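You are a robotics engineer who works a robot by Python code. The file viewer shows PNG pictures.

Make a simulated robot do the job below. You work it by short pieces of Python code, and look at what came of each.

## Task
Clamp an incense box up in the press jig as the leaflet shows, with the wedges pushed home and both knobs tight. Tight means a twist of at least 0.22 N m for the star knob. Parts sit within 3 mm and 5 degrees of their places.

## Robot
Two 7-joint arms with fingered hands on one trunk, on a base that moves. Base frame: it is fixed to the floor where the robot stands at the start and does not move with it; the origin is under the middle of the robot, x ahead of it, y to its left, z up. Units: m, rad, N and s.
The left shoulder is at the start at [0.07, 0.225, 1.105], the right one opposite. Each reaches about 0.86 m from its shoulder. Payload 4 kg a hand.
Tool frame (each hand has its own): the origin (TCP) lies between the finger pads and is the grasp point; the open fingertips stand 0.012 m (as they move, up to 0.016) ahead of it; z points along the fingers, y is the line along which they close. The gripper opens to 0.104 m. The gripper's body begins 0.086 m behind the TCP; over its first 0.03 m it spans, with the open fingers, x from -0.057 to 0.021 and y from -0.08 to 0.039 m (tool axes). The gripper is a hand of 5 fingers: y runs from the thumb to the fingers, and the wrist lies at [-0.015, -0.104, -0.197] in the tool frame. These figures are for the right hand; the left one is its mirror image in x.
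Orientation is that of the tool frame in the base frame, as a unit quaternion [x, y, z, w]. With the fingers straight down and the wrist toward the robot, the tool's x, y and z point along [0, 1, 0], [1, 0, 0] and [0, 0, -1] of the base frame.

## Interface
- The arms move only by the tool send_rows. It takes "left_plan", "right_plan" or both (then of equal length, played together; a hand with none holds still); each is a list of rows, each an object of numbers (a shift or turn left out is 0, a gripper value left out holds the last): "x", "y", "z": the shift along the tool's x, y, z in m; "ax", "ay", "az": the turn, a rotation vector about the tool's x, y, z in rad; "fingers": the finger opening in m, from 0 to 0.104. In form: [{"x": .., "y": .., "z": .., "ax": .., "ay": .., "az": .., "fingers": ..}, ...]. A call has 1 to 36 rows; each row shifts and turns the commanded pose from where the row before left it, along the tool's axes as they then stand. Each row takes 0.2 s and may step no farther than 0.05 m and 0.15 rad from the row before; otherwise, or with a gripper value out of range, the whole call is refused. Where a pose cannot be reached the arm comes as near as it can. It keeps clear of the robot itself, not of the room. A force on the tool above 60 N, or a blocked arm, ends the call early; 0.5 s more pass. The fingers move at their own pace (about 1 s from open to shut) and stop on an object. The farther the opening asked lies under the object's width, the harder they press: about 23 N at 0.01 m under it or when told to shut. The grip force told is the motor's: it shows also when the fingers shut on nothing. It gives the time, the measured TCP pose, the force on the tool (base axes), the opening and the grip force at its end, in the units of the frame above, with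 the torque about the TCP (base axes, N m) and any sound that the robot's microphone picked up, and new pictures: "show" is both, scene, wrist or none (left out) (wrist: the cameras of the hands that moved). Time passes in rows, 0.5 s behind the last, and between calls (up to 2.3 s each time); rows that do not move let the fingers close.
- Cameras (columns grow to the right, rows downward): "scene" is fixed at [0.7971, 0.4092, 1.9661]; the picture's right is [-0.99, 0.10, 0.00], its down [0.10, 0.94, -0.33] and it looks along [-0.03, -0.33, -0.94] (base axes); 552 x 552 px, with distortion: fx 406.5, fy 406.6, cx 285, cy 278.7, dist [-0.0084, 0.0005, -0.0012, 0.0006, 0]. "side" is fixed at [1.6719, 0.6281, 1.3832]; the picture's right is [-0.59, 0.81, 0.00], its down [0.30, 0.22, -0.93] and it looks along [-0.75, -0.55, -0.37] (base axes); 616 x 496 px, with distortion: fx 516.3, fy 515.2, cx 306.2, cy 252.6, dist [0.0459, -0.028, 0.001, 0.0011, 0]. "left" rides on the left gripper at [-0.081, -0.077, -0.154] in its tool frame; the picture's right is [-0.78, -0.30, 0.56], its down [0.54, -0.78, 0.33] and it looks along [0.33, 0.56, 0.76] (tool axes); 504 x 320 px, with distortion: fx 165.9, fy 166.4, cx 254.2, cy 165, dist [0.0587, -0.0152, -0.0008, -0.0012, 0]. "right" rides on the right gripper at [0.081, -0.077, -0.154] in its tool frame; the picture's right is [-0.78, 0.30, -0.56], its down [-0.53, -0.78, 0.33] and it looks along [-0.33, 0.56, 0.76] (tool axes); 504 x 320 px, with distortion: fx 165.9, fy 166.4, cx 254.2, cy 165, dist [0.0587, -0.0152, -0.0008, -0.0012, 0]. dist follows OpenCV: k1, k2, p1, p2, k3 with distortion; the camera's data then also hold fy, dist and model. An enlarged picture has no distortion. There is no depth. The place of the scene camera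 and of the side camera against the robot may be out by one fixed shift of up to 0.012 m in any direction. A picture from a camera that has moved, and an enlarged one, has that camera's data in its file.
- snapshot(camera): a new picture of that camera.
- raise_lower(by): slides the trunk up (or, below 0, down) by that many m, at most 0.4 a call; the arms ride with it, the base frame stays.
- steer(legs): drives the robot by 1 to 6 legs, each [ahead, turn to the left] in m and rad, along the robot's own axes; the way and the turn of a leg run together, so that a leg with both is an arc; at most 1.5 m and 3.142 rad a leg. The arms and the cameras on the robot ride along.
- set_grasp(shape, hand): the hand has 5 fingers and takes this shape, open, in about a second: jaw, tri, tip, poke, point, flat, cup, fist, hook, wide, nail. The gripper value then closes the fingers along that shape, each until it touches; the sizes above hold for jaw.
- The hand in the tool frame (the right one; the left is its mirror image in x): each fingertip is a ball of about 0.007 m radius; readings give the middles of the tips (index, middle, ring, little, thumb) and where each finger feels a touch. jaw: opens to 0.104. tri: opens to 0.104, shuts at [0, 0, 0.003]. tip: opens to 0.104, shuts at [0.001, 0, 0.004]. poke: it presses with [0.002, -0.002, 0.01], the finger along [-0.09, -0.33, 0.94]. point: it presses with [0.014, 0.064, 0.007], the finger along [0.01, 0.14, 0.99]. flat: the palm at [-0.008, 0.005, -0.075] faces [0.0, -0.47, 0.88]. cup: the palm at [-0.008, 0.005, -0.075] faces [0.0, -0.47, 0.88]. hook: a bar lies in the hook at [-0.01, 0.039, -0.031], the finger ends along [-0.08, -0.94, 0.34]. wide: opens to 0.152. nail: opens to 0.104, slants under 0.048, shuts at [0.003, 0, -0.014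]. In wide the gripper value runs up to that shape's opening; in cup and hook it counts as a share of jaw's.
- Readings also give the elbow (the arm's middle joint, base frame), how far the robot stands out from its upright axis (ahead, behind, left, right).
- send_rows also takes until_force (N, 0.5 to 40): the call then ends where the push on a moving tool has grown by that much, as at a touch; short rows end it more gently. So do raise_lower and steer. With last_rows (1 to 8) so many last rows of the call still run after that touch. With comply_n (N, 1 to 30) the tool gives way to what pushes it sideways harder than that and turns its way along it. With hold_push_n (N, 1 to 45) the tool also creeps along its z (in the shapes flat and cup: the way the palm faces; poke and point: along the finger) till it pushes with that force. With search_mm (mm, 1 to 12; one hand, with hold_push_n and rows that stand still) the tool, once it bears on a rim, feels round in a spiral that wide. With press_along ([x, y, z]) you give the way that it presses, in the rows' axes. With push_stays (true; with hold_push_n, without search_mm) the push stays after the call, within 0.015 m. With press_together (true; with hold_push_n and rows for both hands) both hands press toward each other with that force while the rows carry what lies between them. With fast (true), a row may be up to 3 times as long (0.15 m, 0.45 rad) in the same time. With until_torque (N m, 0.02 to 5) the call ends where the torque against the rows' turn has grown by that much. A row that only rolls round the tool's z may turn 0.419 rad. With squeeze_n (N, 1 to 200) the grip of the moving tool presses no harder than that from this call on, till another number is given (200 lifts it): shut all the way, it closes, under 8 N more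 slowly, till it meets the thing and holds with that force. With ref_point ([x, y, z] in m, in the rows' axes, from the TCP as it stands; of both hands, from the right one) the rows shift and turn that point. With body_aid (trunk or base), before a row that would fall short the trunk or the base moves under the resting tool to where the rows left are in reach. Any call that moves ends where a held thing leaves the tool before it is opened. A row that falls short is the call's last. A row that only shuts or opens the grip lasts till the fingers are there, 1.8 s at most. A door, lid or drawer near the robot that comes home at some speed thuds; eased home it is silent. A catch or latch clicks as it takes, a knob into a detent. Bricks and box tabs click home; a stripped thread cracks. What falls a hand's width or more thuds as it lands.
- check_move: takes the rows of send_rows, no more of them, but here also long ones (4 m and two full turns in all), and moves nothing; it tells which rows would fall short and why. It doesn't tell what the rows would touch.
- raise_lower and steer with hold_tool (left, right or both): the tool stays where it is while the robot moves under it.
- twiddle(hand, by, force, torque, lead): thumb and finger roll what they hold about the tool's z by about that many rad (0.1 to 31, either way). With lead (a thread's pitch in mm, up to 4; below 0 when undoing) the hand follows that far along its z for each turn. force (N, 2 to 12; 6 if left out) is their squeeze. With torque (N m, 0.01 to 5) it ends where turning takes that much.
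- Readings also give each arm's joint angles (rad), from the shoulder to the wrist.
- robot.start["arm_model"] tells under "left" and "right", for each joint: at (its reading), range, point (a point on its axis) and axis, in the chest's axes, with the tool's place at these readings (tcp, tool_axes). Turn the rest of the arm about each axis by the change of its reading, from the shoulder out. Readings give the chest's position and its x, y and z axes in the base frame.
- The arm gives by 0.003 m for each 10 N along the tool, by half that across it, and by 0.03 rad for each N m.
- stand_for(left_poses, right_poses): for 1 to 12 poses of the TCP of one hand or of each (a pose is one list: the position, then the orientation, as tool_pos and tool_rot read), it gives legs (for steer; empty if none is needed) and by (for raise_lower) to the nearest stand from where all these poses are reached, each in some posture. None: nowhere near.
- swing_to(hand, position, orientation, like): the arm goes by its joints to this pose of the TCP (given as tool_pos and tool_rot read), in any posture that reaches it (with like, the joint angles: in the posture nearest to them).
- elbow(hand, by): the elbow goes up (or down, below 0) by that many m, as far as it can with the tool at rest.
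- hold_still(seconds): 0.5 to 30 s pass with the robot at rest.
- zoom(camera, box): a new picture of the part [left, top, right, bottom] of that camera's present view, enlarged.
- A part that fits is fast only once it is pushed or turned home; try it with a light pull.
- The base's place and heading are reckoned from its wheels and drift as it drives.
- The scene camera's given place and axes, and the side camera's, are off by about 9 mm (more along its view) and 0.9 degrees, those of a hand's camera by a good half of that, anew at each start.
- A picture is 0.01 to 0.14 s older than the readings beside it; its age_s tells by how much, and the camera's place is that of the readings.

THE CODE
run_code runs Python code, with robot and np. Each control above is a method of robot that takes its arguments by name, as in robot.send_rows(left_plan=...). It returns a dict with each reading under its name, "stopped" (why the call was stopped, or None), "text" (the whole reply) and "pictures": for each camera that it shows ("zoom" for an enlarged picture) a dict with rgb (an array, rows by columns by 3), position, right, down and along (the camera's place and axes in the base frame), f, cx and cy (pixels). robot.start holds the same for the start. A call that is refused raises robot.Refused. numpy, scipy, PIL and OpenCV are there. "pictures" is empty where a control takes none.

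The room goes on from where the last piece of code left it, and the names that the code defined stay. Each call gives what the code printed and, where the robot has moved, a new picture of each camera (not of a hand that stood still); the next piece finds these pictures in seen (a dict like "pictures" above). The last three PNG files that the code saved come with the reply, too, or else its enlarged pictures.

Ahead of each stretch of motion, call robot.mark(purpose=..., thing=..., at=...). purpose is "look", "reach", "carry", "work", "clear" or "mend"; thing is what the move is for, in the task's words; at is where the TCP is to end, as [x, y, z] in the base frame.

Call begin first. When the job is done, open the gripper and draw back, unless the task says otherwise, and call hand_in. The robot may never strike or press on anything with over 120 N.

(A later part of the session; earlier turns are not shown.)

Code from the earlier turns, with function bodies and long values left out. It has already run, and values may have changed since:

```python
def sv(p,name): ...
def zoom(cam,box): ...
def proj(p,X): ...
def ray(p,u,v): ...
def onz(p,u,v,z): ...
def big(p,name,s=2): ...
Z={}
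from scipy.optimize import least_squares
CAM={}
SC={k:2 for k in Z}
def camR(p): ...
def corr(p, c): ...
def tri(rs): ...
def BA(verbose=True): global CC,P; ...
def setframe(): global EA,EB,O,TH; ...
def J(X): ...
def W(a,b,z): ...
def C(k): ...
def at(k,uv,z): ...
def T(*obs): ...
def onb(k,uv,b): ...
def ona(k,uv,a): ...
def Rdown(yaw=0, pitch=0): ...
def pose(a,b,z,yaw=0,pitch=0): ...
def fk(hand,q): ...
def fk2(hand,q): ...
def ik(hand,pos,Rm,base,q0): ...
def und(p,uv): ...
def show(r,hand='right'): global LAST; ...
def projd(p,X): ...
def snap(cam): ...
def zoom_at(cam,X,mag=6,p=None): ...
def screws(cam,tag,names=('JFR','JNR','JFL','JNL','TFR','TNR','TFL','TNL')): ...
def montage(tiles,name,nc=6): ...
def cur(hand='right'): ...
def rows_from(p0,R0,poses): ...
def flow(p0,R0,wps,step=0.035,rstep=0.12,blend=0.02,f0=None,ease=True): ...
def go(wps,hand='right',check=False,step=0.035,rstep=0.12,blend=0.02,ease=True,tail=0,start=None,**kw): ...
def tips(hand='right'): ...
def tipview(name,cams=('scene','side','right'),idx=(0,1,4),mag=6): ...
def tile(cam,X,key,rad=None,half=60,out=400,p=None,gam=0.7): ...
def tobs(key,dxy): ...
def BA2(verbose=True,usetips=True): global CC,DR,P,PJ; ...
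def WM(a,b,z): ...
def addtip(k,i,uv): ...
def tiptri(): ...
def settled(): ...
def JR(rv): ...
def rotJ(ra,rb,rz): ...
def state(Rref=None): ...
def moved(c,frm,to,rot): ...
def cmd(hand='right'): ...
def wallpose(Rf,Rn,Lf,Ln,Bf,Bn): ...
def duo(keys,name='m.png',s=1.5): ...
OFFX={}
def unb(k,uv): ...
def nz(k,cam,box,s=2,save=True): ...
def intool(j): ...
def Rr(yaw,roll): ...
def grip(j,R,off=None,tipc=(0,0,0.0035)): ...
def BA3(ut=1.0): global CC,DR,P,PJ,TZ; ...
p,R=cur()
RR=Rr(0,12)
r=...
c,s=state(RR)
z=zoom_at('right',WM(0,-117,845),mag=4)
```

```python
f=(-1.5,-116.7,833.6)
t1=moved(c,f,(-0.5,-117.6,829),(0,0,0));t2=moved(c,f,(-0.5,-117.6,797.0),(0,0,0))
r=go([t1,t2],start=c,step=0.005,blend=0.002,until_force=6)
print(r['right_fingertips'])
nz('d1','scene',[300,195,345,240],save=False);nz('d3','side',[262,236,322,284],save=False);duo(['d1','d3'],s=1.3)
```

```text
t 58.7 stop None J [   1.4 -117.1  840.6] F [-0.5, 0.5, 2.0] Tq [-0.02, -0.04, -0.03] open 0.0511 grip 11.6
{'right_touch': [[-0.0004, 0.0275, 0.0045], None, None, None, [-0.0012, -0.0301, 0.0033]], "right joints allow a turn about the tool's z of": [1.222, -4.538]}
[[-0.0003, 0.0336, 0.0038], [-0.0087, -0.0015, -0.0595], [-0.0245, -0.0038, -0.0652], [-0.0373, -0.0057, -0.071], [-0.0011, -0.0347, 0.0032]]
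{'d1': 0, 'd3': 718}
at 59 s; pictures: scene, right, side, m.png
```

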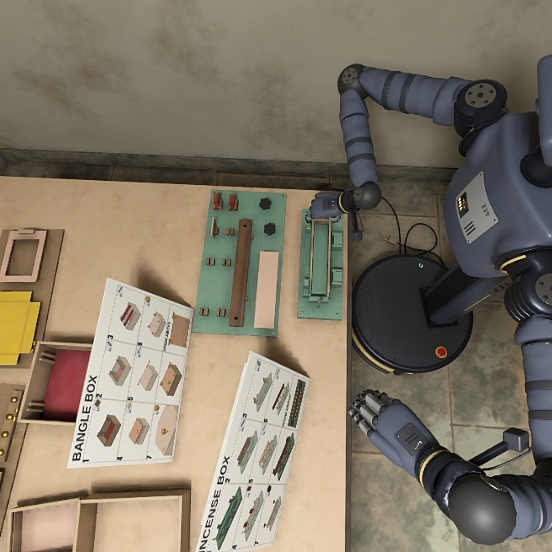

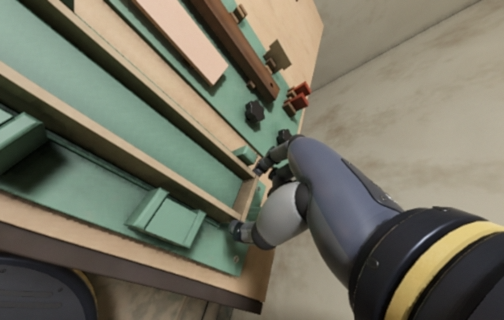

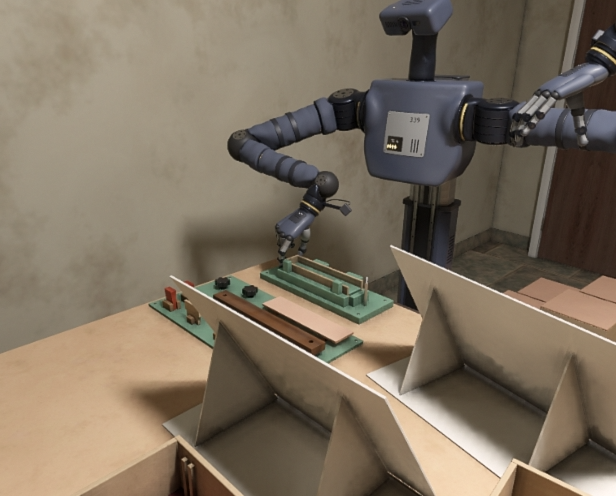

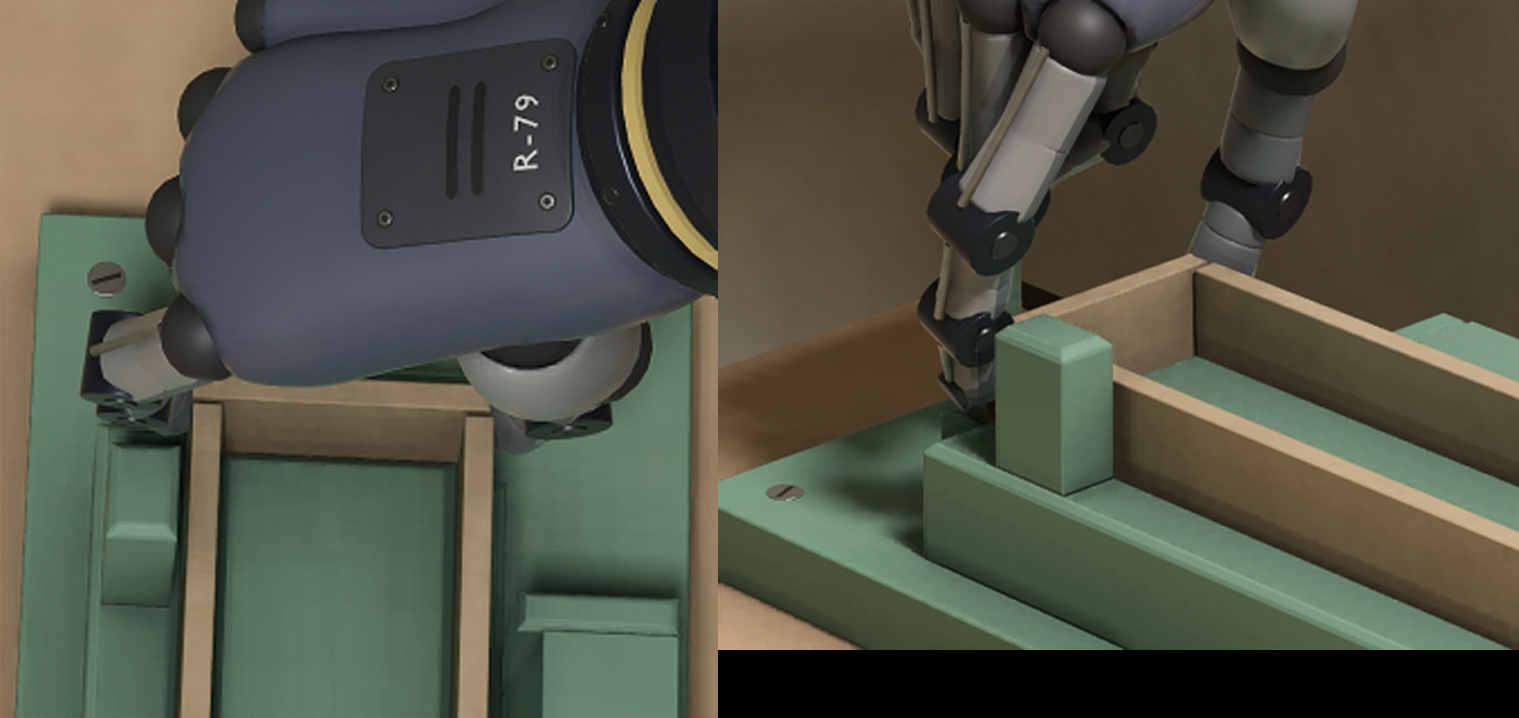

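```python
robot.mark(purpose='clear',thing='end wall',at=list(grip((0,-117.4,895),RR)))
r=show(robot.send_rows(right_plan=[{'fingers':0.073}]))
c=cmd()
RE1=Rr(90,25);gE1=grip((335.4,-85.3,826.6),RE1)
robot.mark(purpose='reach',thing='second end wall',at=list(gE1))
r=go([(c[0]+[0,0,.06],c[1]),(WM(40,-115,905),Rr(5,13)),(gE1+[0,0,.07],RE1),(gE1+[0,0,.02],RE1)],start=c,step=0.035,rstep=0.14,blend=0.018)
print(r['right_fingertips'],r['right_joint angles'])
c,s=state(RE1)
tipview('b',cams=('scene','right','side'),idx=(0,4))
print([(J(t)*1000).round(1) for t in tips()[[0,4]]])
```

```text
t 60.2 stop None J [   1.4 -117.4  840.2] F [0.1, -0.7, -0.3] Tq [0.0, -0.02, 0.0] open 0.073 grip 0.1
{'left_mean force': [0.16, 0.08, 0.08], 'right_mean force': [-0.11, 0.13, 0.44], "right joints allow a turn about the tool's z of": [1.222, -4.538]}
t 64.8 stop None J [334.5 -85.7 849.8] F [0.3, -0.4, -0.6] Tq [0.0, 0.03, -0.01] open 0.0728 grip 0.1
{"right joints allow a turn about the tool's z of": [0.524, -0.175]}
[[-0.0001, 0.0432, 0.0037], [-0.0094, -0.0035, -0.0464], [-0.0245, -0.0066, -0.0559], [-0.0356, -0.0086, -0.0625], [-0.0012, -0.0439, 0.0031]] [1.253, 0.394, -1.459, 0.616, 2.051, -0.798, -1.658]
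cmd [333.8 -85.8 849.3] [ 0.0002  0.0006 -0.0013]
now [332.2 -85.5 847.9] [ 0.0027  0.0048 -0.0021]
scene 0 [535.6 710.9] 27.8
scene 4 [572.6 402.6] 27.2
right 0 [563.7 146.9] 32.4
right 4 [424.3 559. ] 41.7
side 0 [749.9 582.2] 38.0
side 4 [493.  428.2] 36.2
[array([336.1, -42.5, 846.5]), array([ 336.8, -129.6,  847.5])]
at 65 s; pictures: scene, right, side, bscene.png, bright.png, bside.png
```

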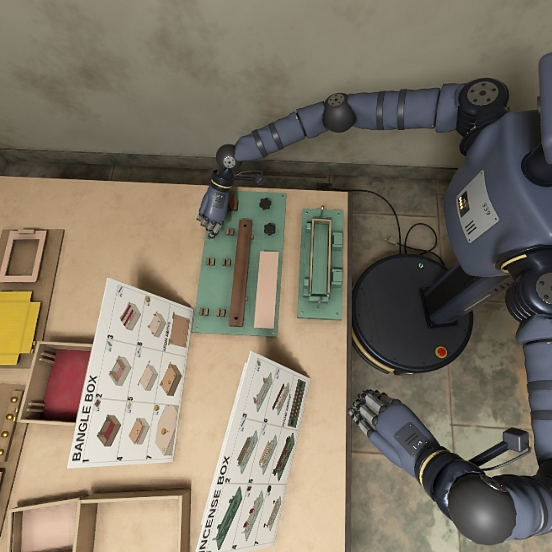

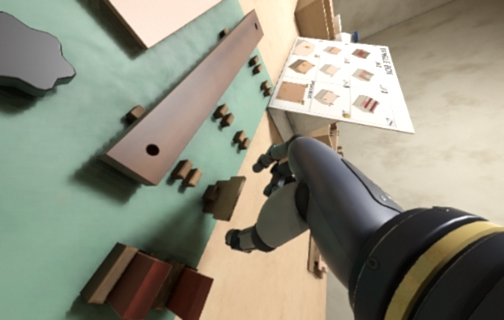

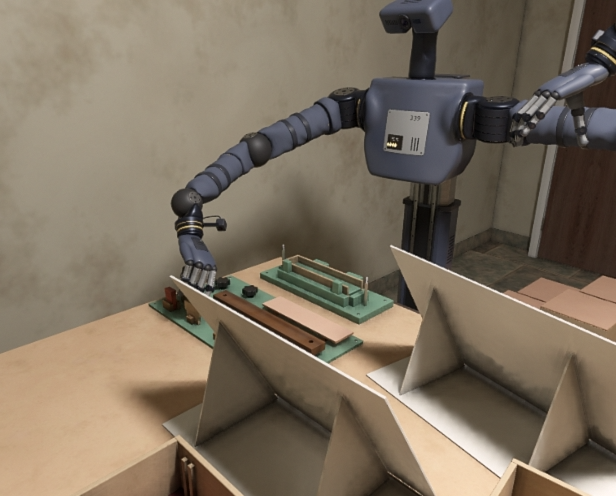

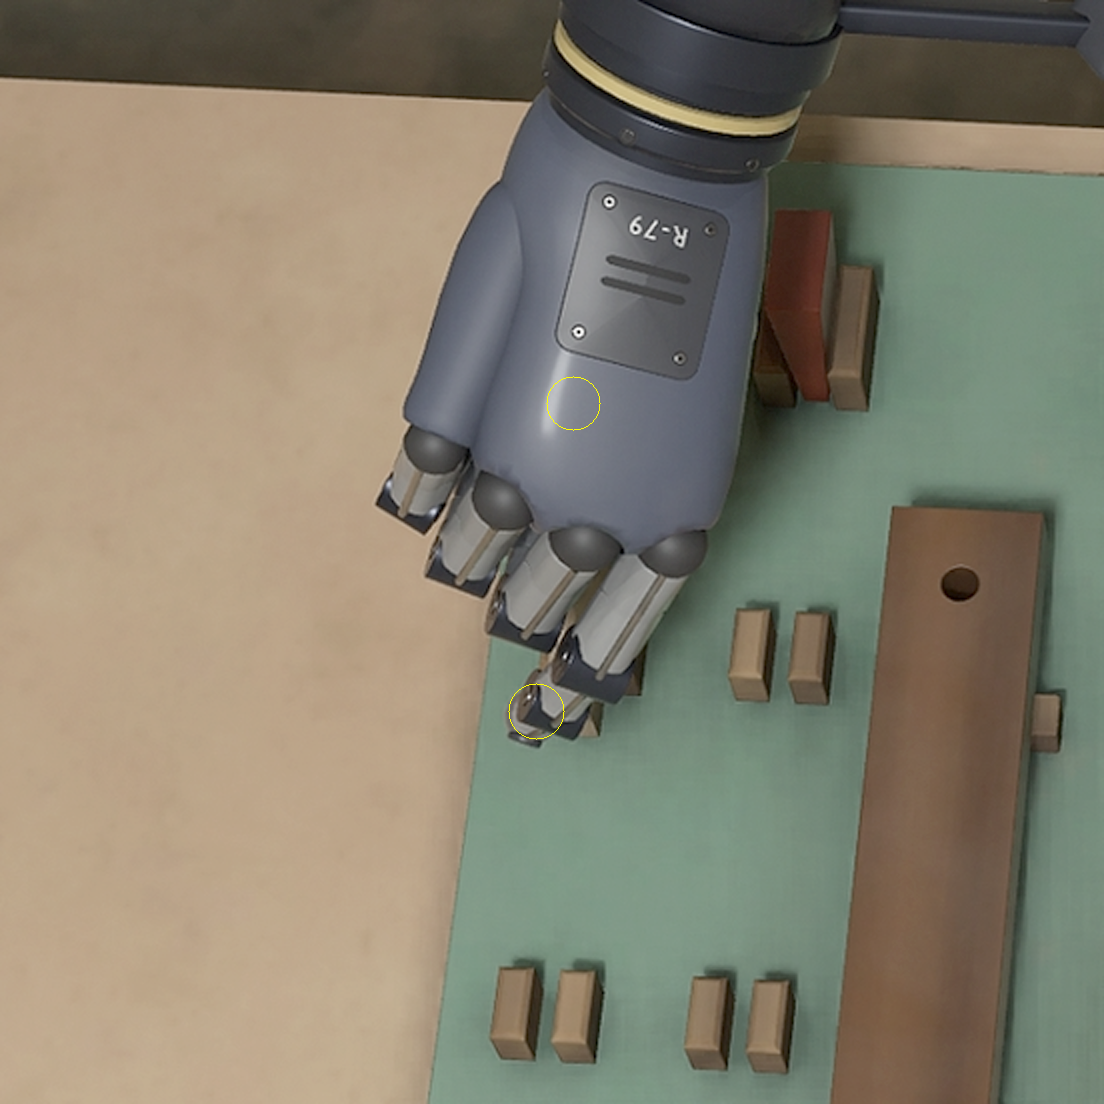

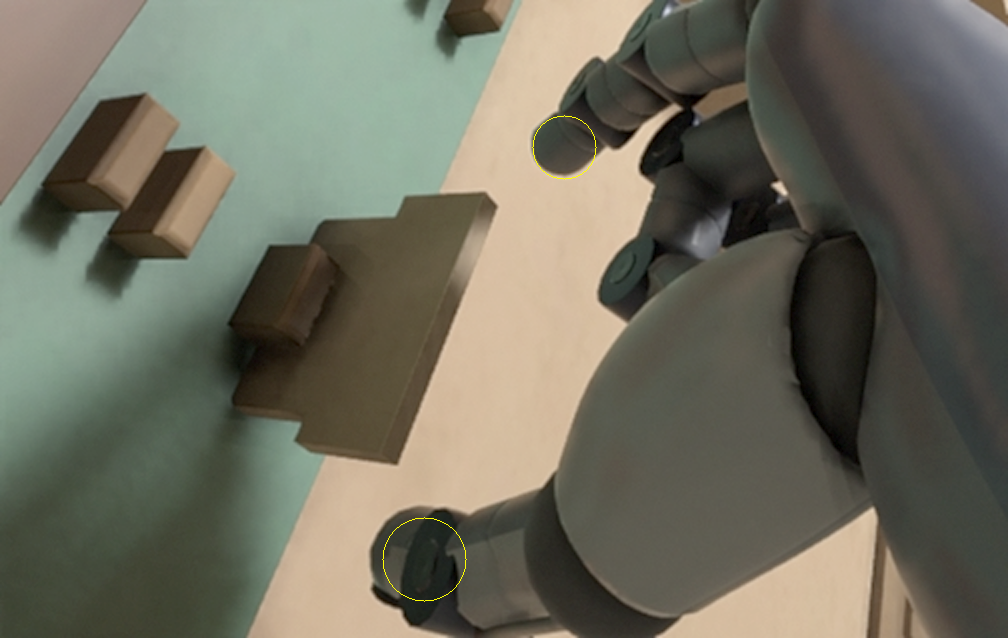

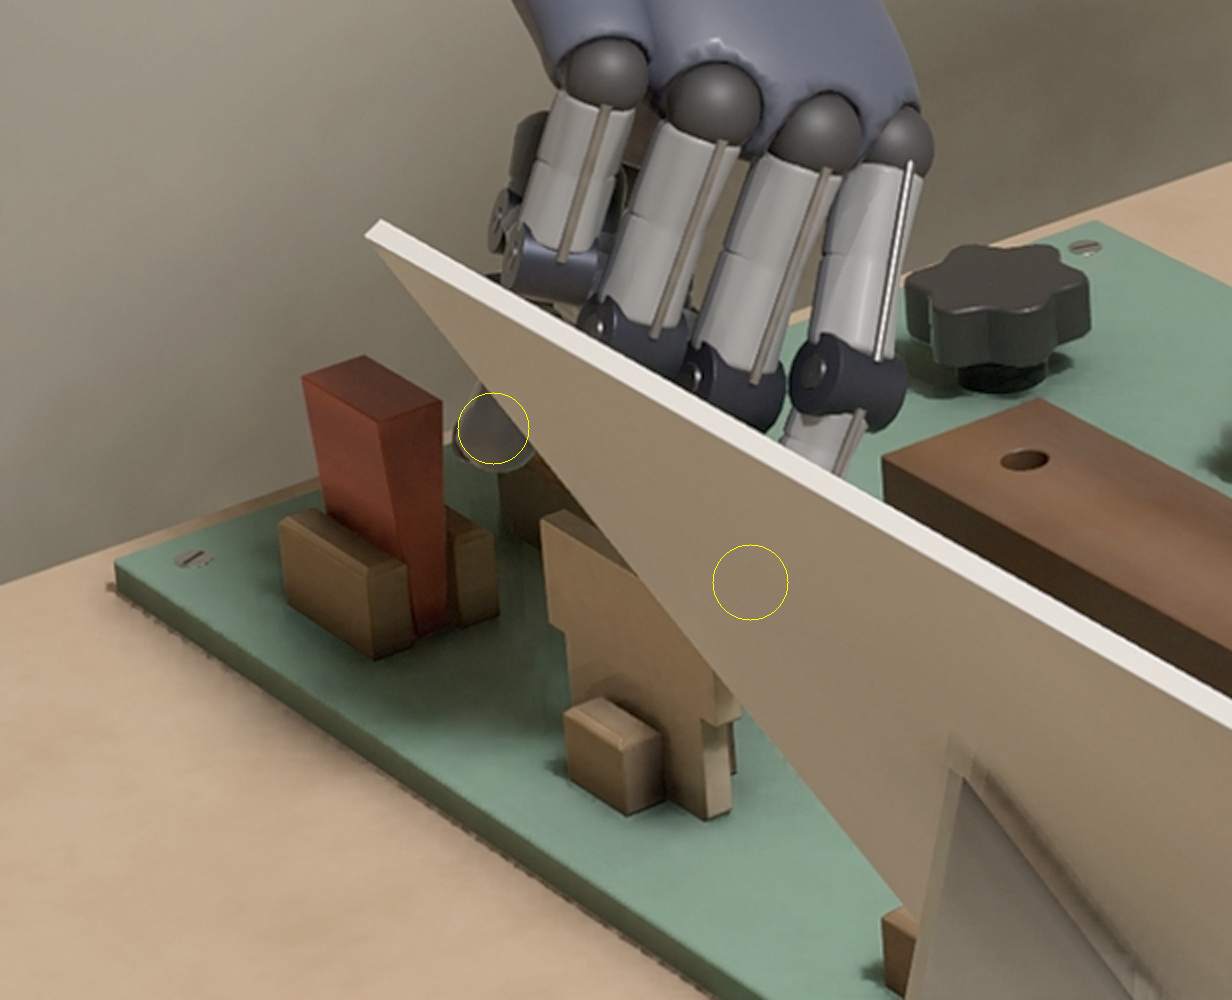

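```python
print(T(('bright',(563,144)),('bscene',(532,716))),T(('bright',(418,554)),('bside',(494,432))))
t=moved(c,(336.6,-86,847),(335.0,-85.3,826.8),(0,0,0))
r=go([t],start=c,step=0.01)
print([(J(t)*1000).round(1) for t in tips()[[0,4]]])
r=show(robot.send_rows(right_plan=[{'fingers':0.04}],squeeze_n=12))
print(r['right_fingertips'])
p,R=cur()
print([(J(p+R@np.array(t))*1000).round(1) for t in r.get('right_touch',[]) if t is not None])
tipview('b',cams=('right',),idx=(0,4))
```

```text
(array([336.9, -41.3, 845.6]), array([0.2, 0.2])) (array([ 336.5, -129.4,  846.5]), array([0.4, 0.4]))
t 66.2 stop None J [332.8 -83.6 829.4] F [-0.4, -1.0, -0.3] Tq [0.03, -0.02, 0.0] open 0.0728 grip 0.1
{"right joints allow a turn about the tool's z of": [0.524, -0.175]}
[array([334.5, -40.4, 826.1]), array([ 335.2, -127.5,  827.1])]
t 67.5 stop None J [332.9 -83.7 829.6] F [-0.5, -0.5, 0.2] Tq [-0.03, -0.01, 0.0] open 0.0515 grip 12.0
{'left_mean force': [0.11, -0.35, 0.09], 'right_mean force': [-0.27, 0.19, -0.26], 'right_touch': [[0.0004, 0.0276, 0.0036], None, None, None, [-0.0012, -0.0301, 0.003]], "right joints allow a turn about the tool's z of": [0.524, -0.175]}
[[-0.0007, 0.0324, 0.0044], [-0.0081, -0.0027, -0.0525], [-0.0252, -0.0067, -0.0614], [-0.0356, -0.0083, -0.0666], [-0.0012, -0.0355, 0.0028]]
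[array([334.1, -56.1, 826.2]), array([ 335.3, -113.8,  827.4])]
right 0 [551. 181.] 32.9
right 4 [445.6 494.8] 40.1
at 67 s; pictures: scene, right, side, bright.png
```

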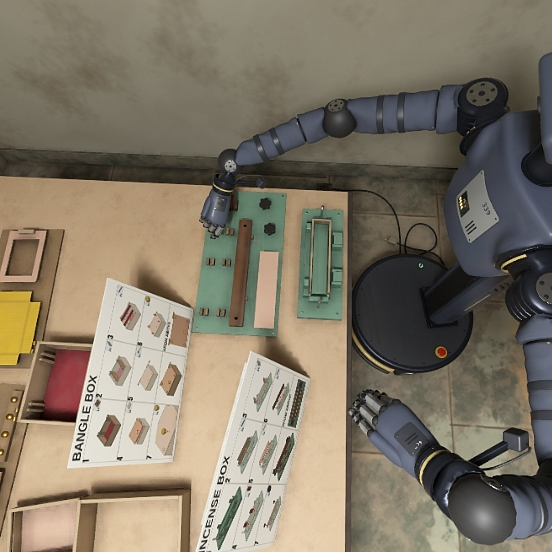

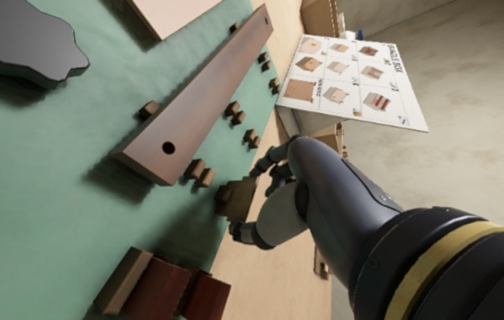

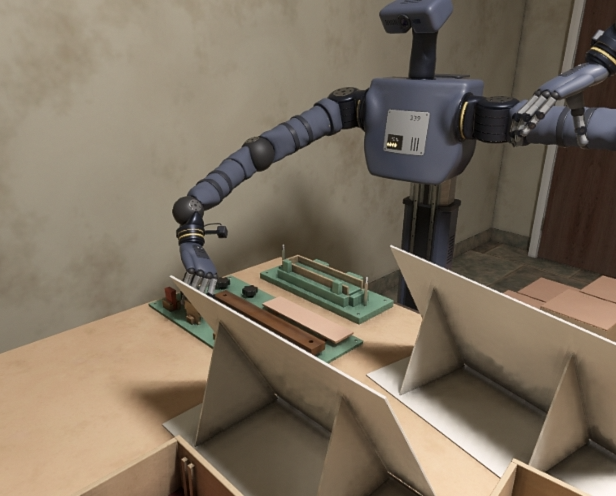

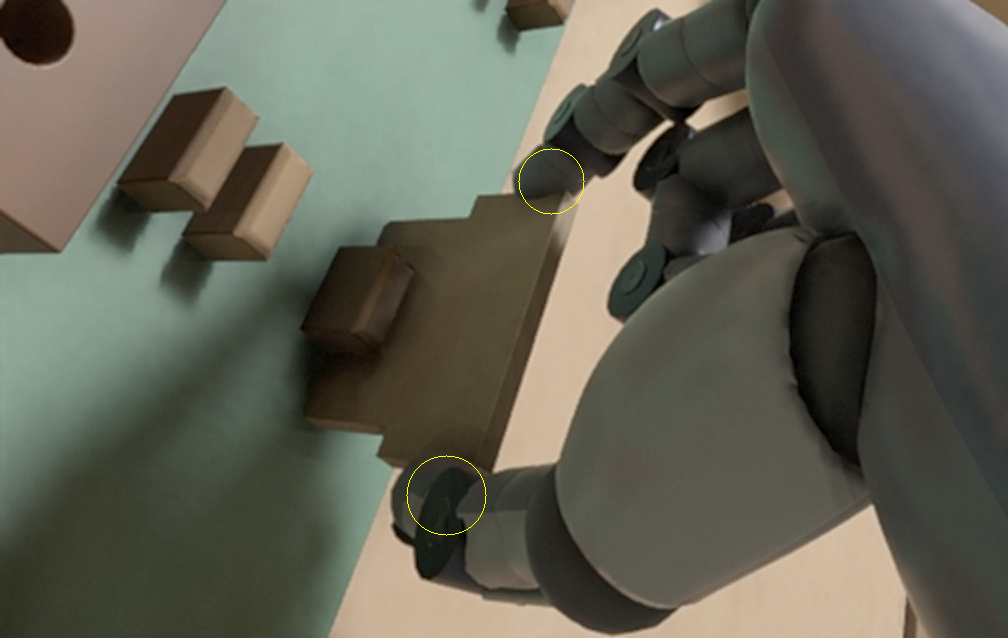

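```python
c=cmd()
RL=Rr(0,25)
robot.mark(purpose='carry',thing='second end wall',at=list(grip((-0.5,117.4,837),RL)))
wp=[(c[0]+[0,0,.078],c[1]),(grip((70,105,908),RL),RL),(grip((-0.7,117.0,906),RL),RL),(grip((-0.7,117.0,872),RL),RL)]
print(go(wp,start=c,step=0.03,rstep=0.14,blend=0.018,check=True)[:200])
r=go(wp,start=c,step=0.03,rstep=0.14,blend=0.018)
print(r['right_fingertips'])
c,s=state(RL)
nz('d1','scene',[297,270,342,315]);nz('d3','side',[325,255,385,303]);z=zoom_at('right',WM(0,117,845),mag=4);Z['dr']=z;CAM['dr']='right';SC['dr']=2;big(z,'dr.png')
```

```text
every row is in reach
right fingertips at the last pose, as now bent (base frame): [[0.704, 0.053, 0.871], [0.673, 0.075, 0.927], [0.667, 0.064, 0.941], [0.665, 0.057, 0.951], [0.638, 0.064, 0.873]]
t 72.0 stop None J [ -1.5 120.8 876.6] F [0.5, 0.3, 0.7] Tq [-0.02, 0.03, 0.02] open 0.0515 grip 11.3
{'right_touch': [[0.0004, 0.0289, 0.0047], None, None, None, [0.0004, -0.0293, 0.0028]], "right joints allow a turn about the tool's z of": [0.524, -2.967]}
[[-0.0007, 0.0324, 0.0044], [-0.009, -0.0016, -0.0584], [-0.025, -0.0039, -0.0659], [-0.0373, -0.0063, -0.0707], [0.0001, -0.0351, 0.0032]]
cmd [ -1.3 118.8 874.7] [ 0.0007  0.0002 -0.0008]
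now [ -0.1 123.3 874.9] [ 0.005  -0.0035 -0.0012]
at 72 s; pictures: scene, right, side, d1.png, d3.png, dr.png
```

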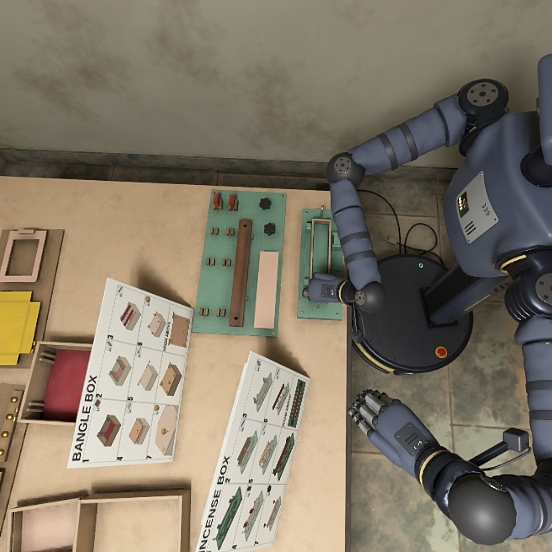

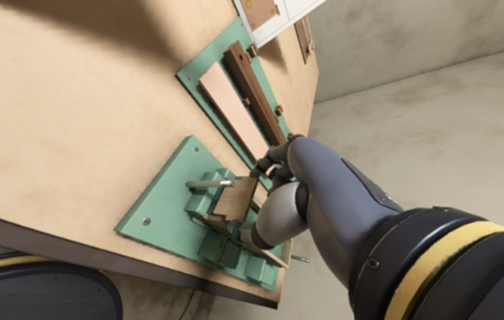

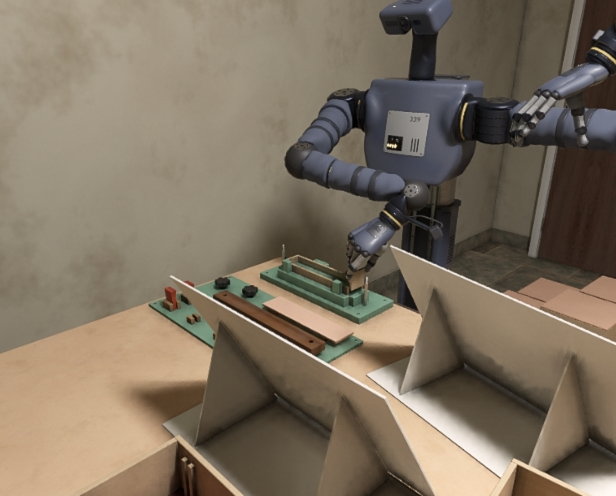

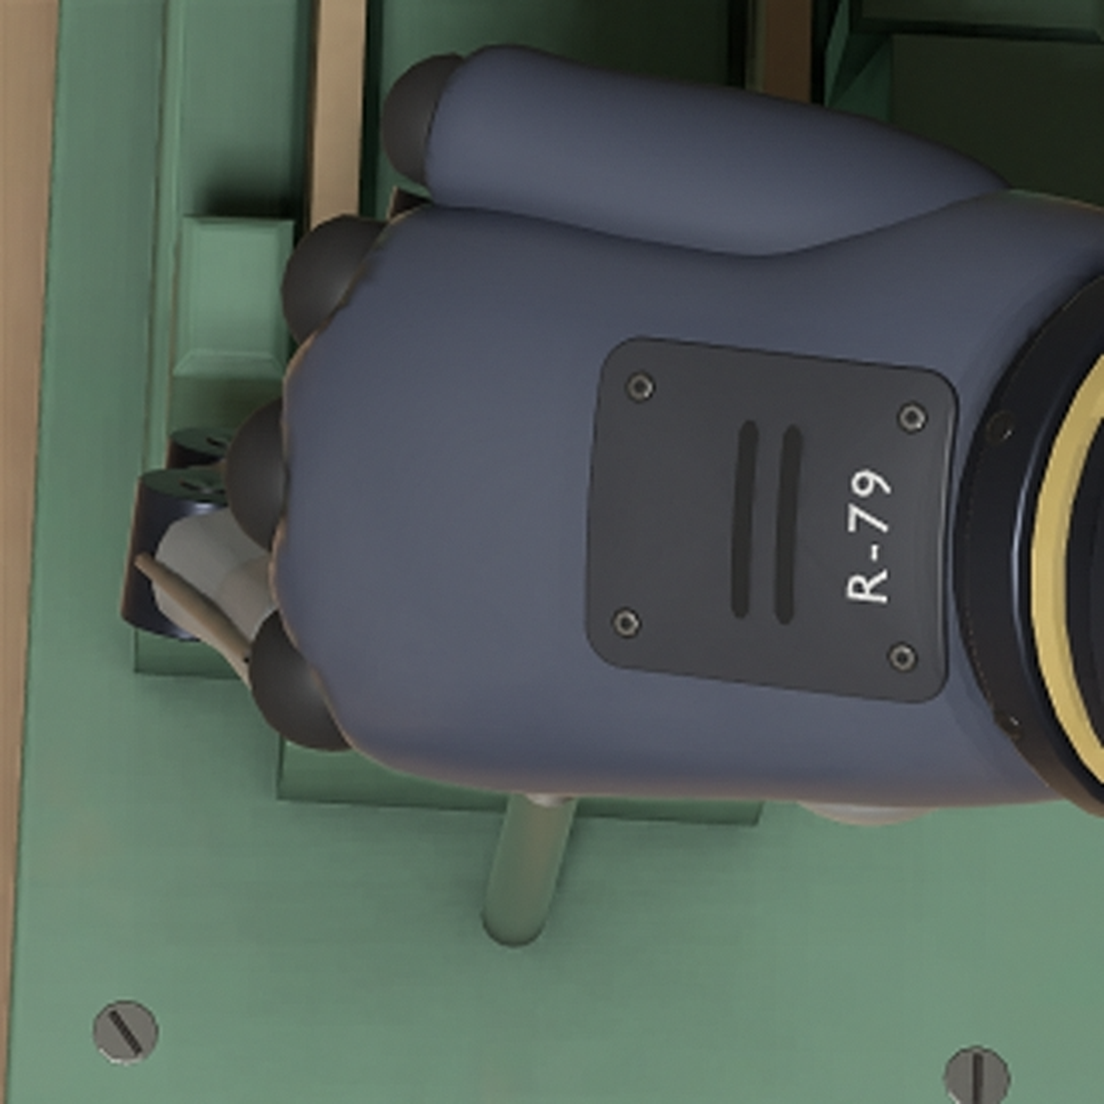

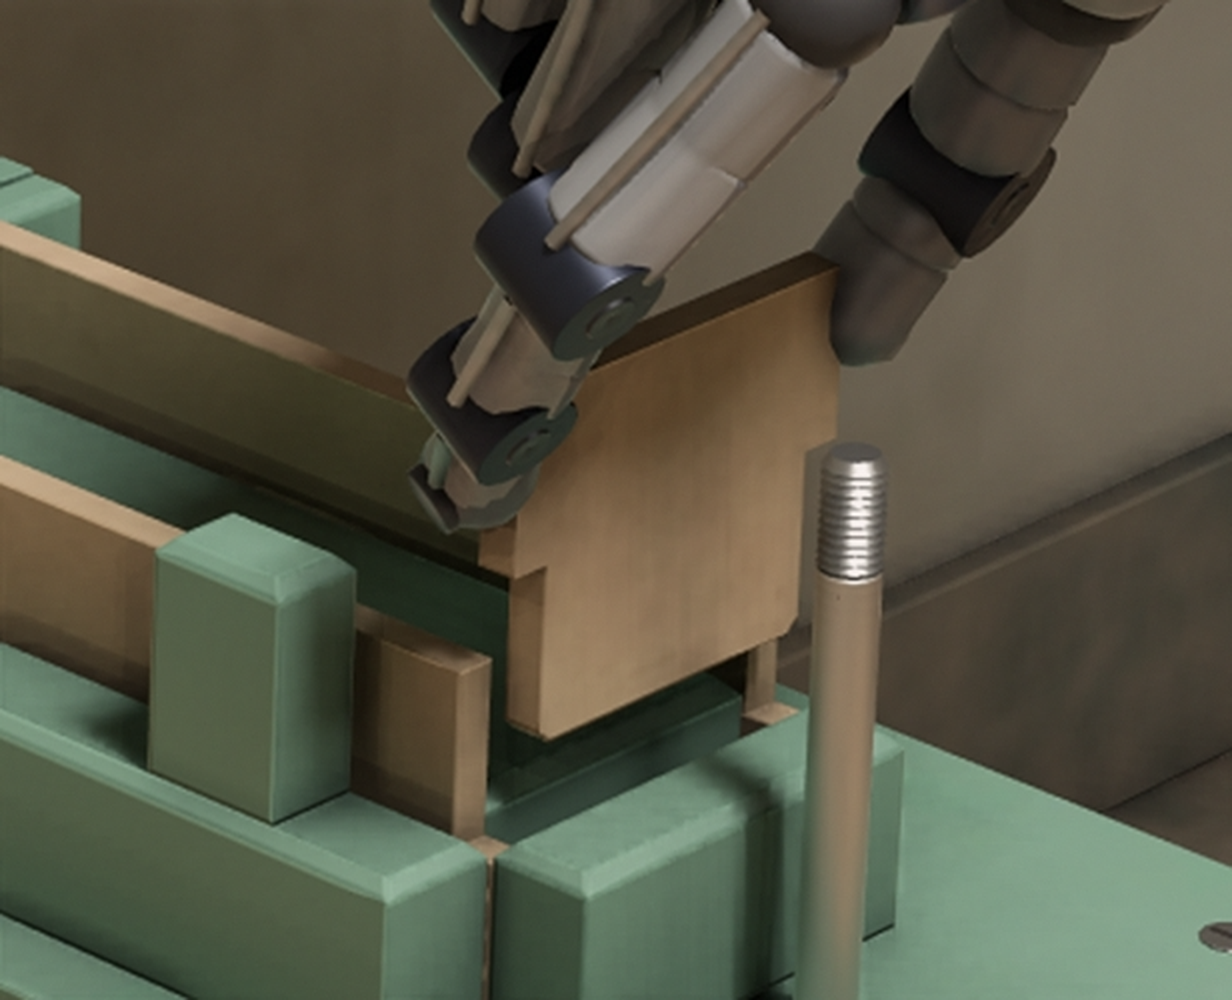

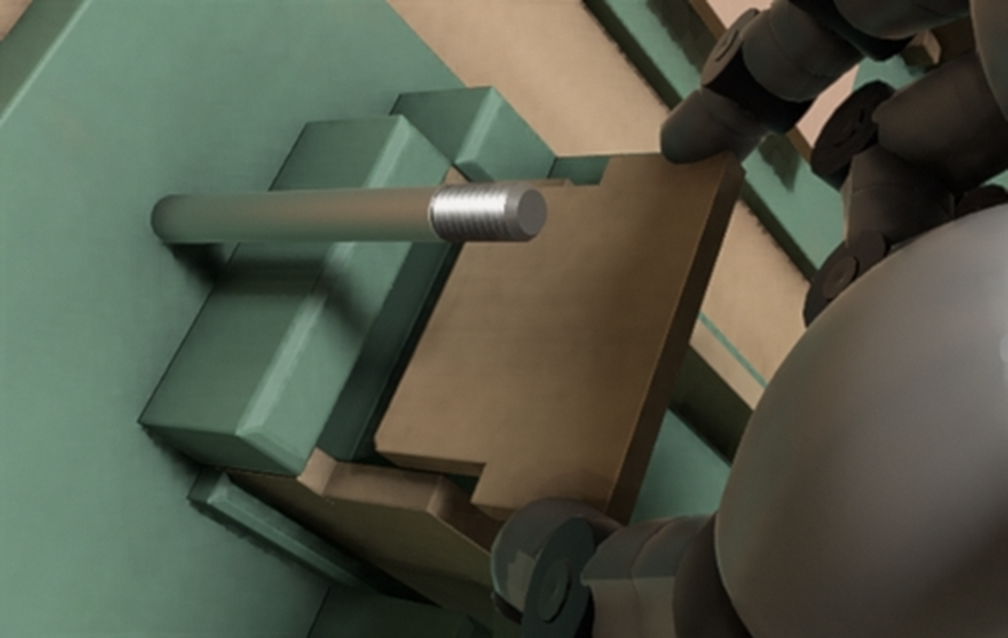

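```python
LOC={}
def C(k):
    q=corr(Z[k],CC[CAM[k]])
    if k in LOC and LOC[k][0] is Z[k]:q=corr(q,LOC[k][1])
    return q
def register(k,pts):
    q=corr(Z[k],CC[CAM[k]]);X=np.array([WM(*j) for j,_ in pts]);U=np.array([unb(k,u) for _,u in pts])
    f=lambda x:np.r_[(proj(corr(q,x),X)-U).ravel()/0.8,x[:3]/0.002,x[3:]/0.004]
    s_=least_squares(f,np.zeros(6),x_scale=0.01);LOC[k]=(Z[k],s_.x);print('reg',k,s_.x,np.abs(s_.fun[:-6]).max().round(1))
K_={}
for nm,a,b in [('stopNL',(630,913),(951,644)),('stopFL',(190,893),(677,770)),('stopNLb',(615,963),(942,795)),('stopFLb',(185,940),(672,924)),('fenceFL',(59,776),(507,776)),('fenceFLb',(54,826),(502,930)),('stud',(436,885),(909,388))]:K_[nm]=T(('j3',a),('s2',b))[0]
register('dr',[(K_['stud'],(532,210)),(K_['stopNLb'],(139,422)),(K_['stopNL'],(238,433)),(K_['stopFL'],(400,114)),(K_['stopFLb'],(306,122)),(K_['fenceFL'],(492,87)),(K_['fenceFLb'],(399,94))])
for n,o in [('top near out',[('dr',(606,511)),('d3',(838,266))]),('tab near',[('dr',(470,500)),('d3',(836,438))]),('notch near',[('dr',(486,464)),('d3',(806,450))]),('bot near ch',[('dr',(378,452)),('d3',(797,618))]),('bot near ch2',[('dr',(373,440)),('d3',(786,634))]),('tab far',[('dr',(609,156)),('d3',(513,578))]),('notch far',[('dr',(600,186)),('d3',(546,567))]),('near tab in',[('dr',(317,447)),('d3',(770,727))]),('near tab out',[('dr',(298,478)),('d3',(798,712))])]:print(n,*T(*o))
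z=zoom_at('left',WM(0,117,835),mag=8);Z['dl']=z;CAM['dl']='left';SC['dl']=2;OFFX['dl']=0;big(z,'dl.png')
```

```text
reg dr [-0.0001  0.0012 -0.0008 -0.0008  0.0026  0.0027] 1.5
top near out [-29.1 121.2 880.2] [0.1 0.1]
tab near [-30.1 121.5 857.5] [0. 0.]
notch near [-24.8 121.3 857.5] [0. 0.]
bot near ch [-24.7 121.1 835.6] [0.2 0.2]
bot near ch2 [-23.  121.1 833.8] [0. 0.]
tab far [ 28.  121.3 857.5] [0. 0.]
notch far [ 22.3 121.1 857.5] [0.4 0.4]
near tab in [-24.1 118.7 820. ] [0.2 0.2]
near tab out [-29.4 119.  820.1] [0.6 0.6]
at 72 s; pictures: dl.png
```

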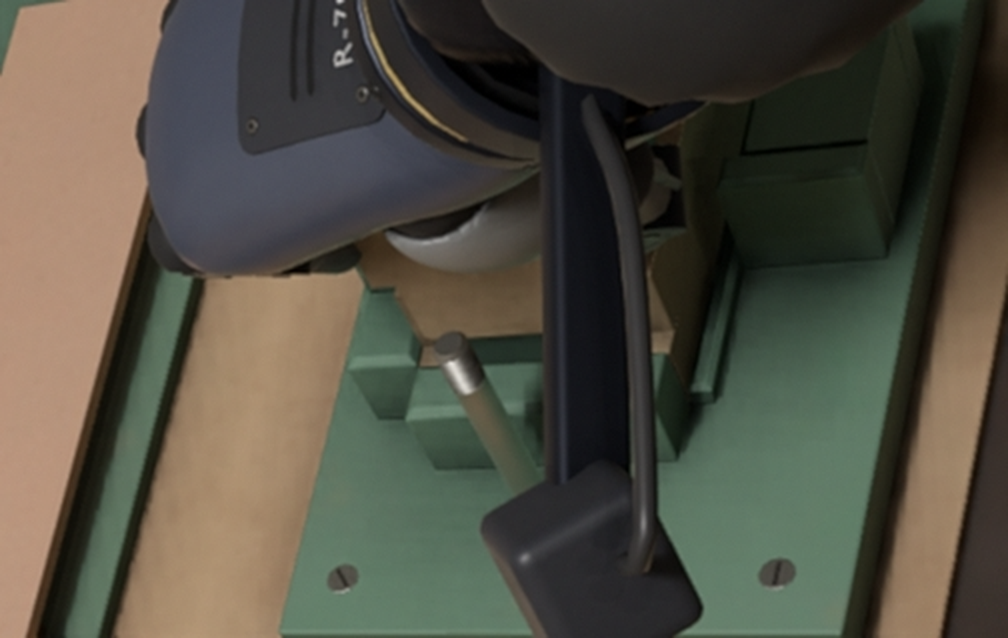

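```python
f=(-1.2,121.2,833.8)
t1=moved(c,f,(-0.6,120.4,829),(0,0,0));t2=moved(c,f,(-0.6,120.4,796.8),(0,0,0))
r=go([t1,t2],start=c,step=0.005,blend=0.002,until_force=6)
print(r['right_fingertips'])
nz('d3','side',[325,260,385,308],save=False);z=zoom_at('right',WM(0,117,835),mag=4);Z['dr']=z;duo(['d3','dr'],s=1.3)
```

```text
t 73.8 stop stopped in row 6 (right hand): the force on the tool changed by as much as was asked; the commanded pose now lies on the row's line, as far along as the tool got J [  0.3 119.2 859.8] F [0.5, 0.2, -0.9] Tq [0.0, 0.0, 0.0] open 0.0489 grip 11.9
{'right_touch': [[-0.0006, 0.0271, 0.0045], None, None, None, [0.0004, -0.0309, 0.003]], "right joints allow a turn about the tool's z of": [0.524, -2.967], 'stopped in row 6 (right hand)': "the force on the tool changed by as much as was asked; the commanded pose now lies on the row's line, as far along as the tool got"}
[[0.0004, 0.0308, 0.0044], [-0.009, -0.0016, -0.0584], [-0.025, -0.0039, -0.0659], [-0.0373, -0.0063, -0.0707], [0.0, -0.0338, 0.0023]]
{'d3': 0, 'dr': 801}
at 74 s; pictures: scene, right, side, m.png
```

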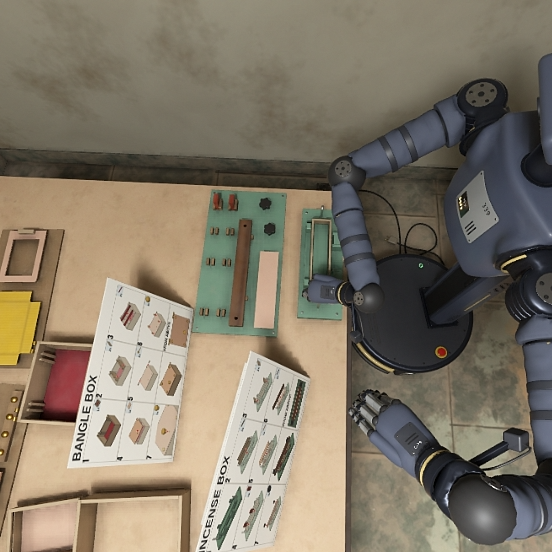

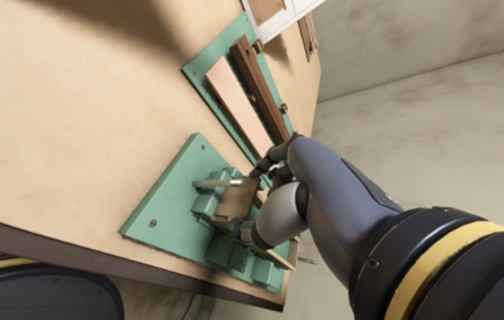

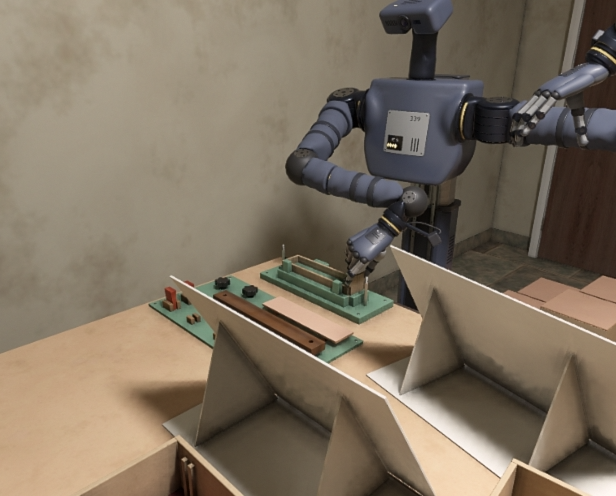

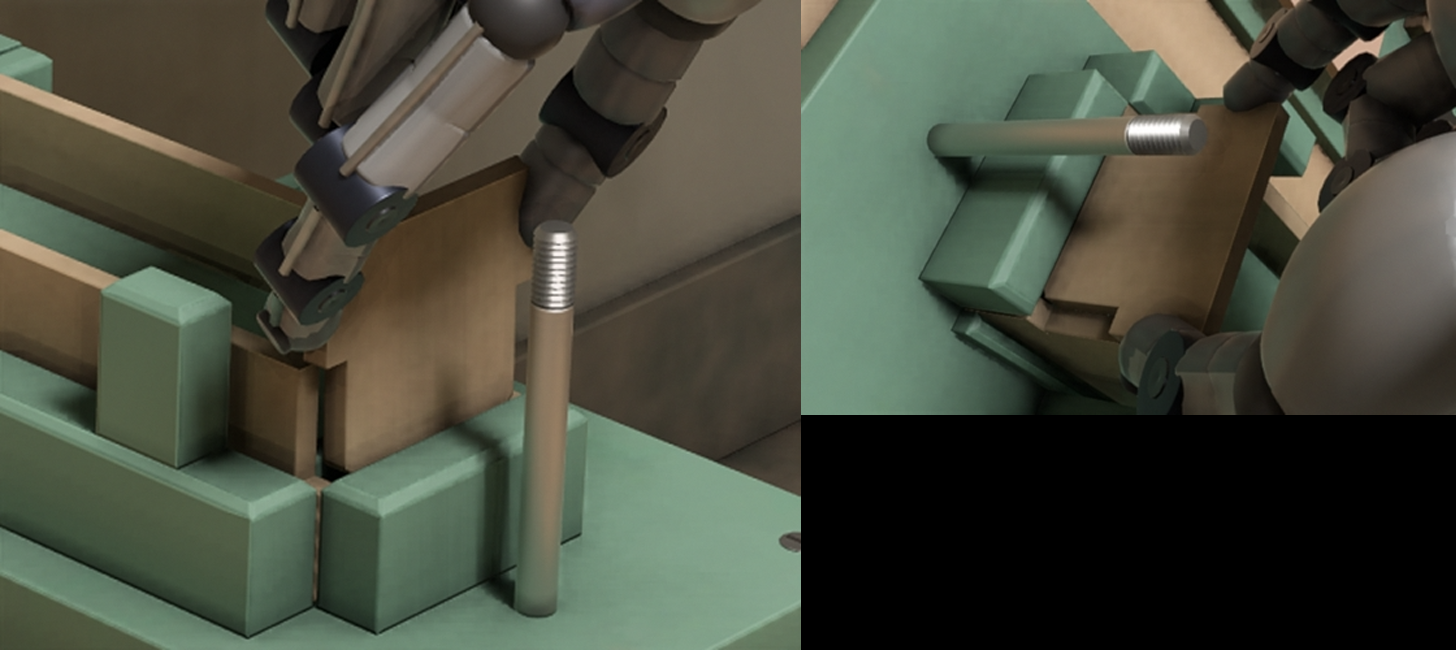

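```python
nz('d3','side',[335,268,375,300]);Z['dr']=zoom_at('right',WM(0,120,838),mag=5);SC['dr']=2.4;OFFX['dr']=0;big(Z['dr'],'dr.png',2.4)
```

```text
at 74 s; pictures: d3.png, dr.png
```

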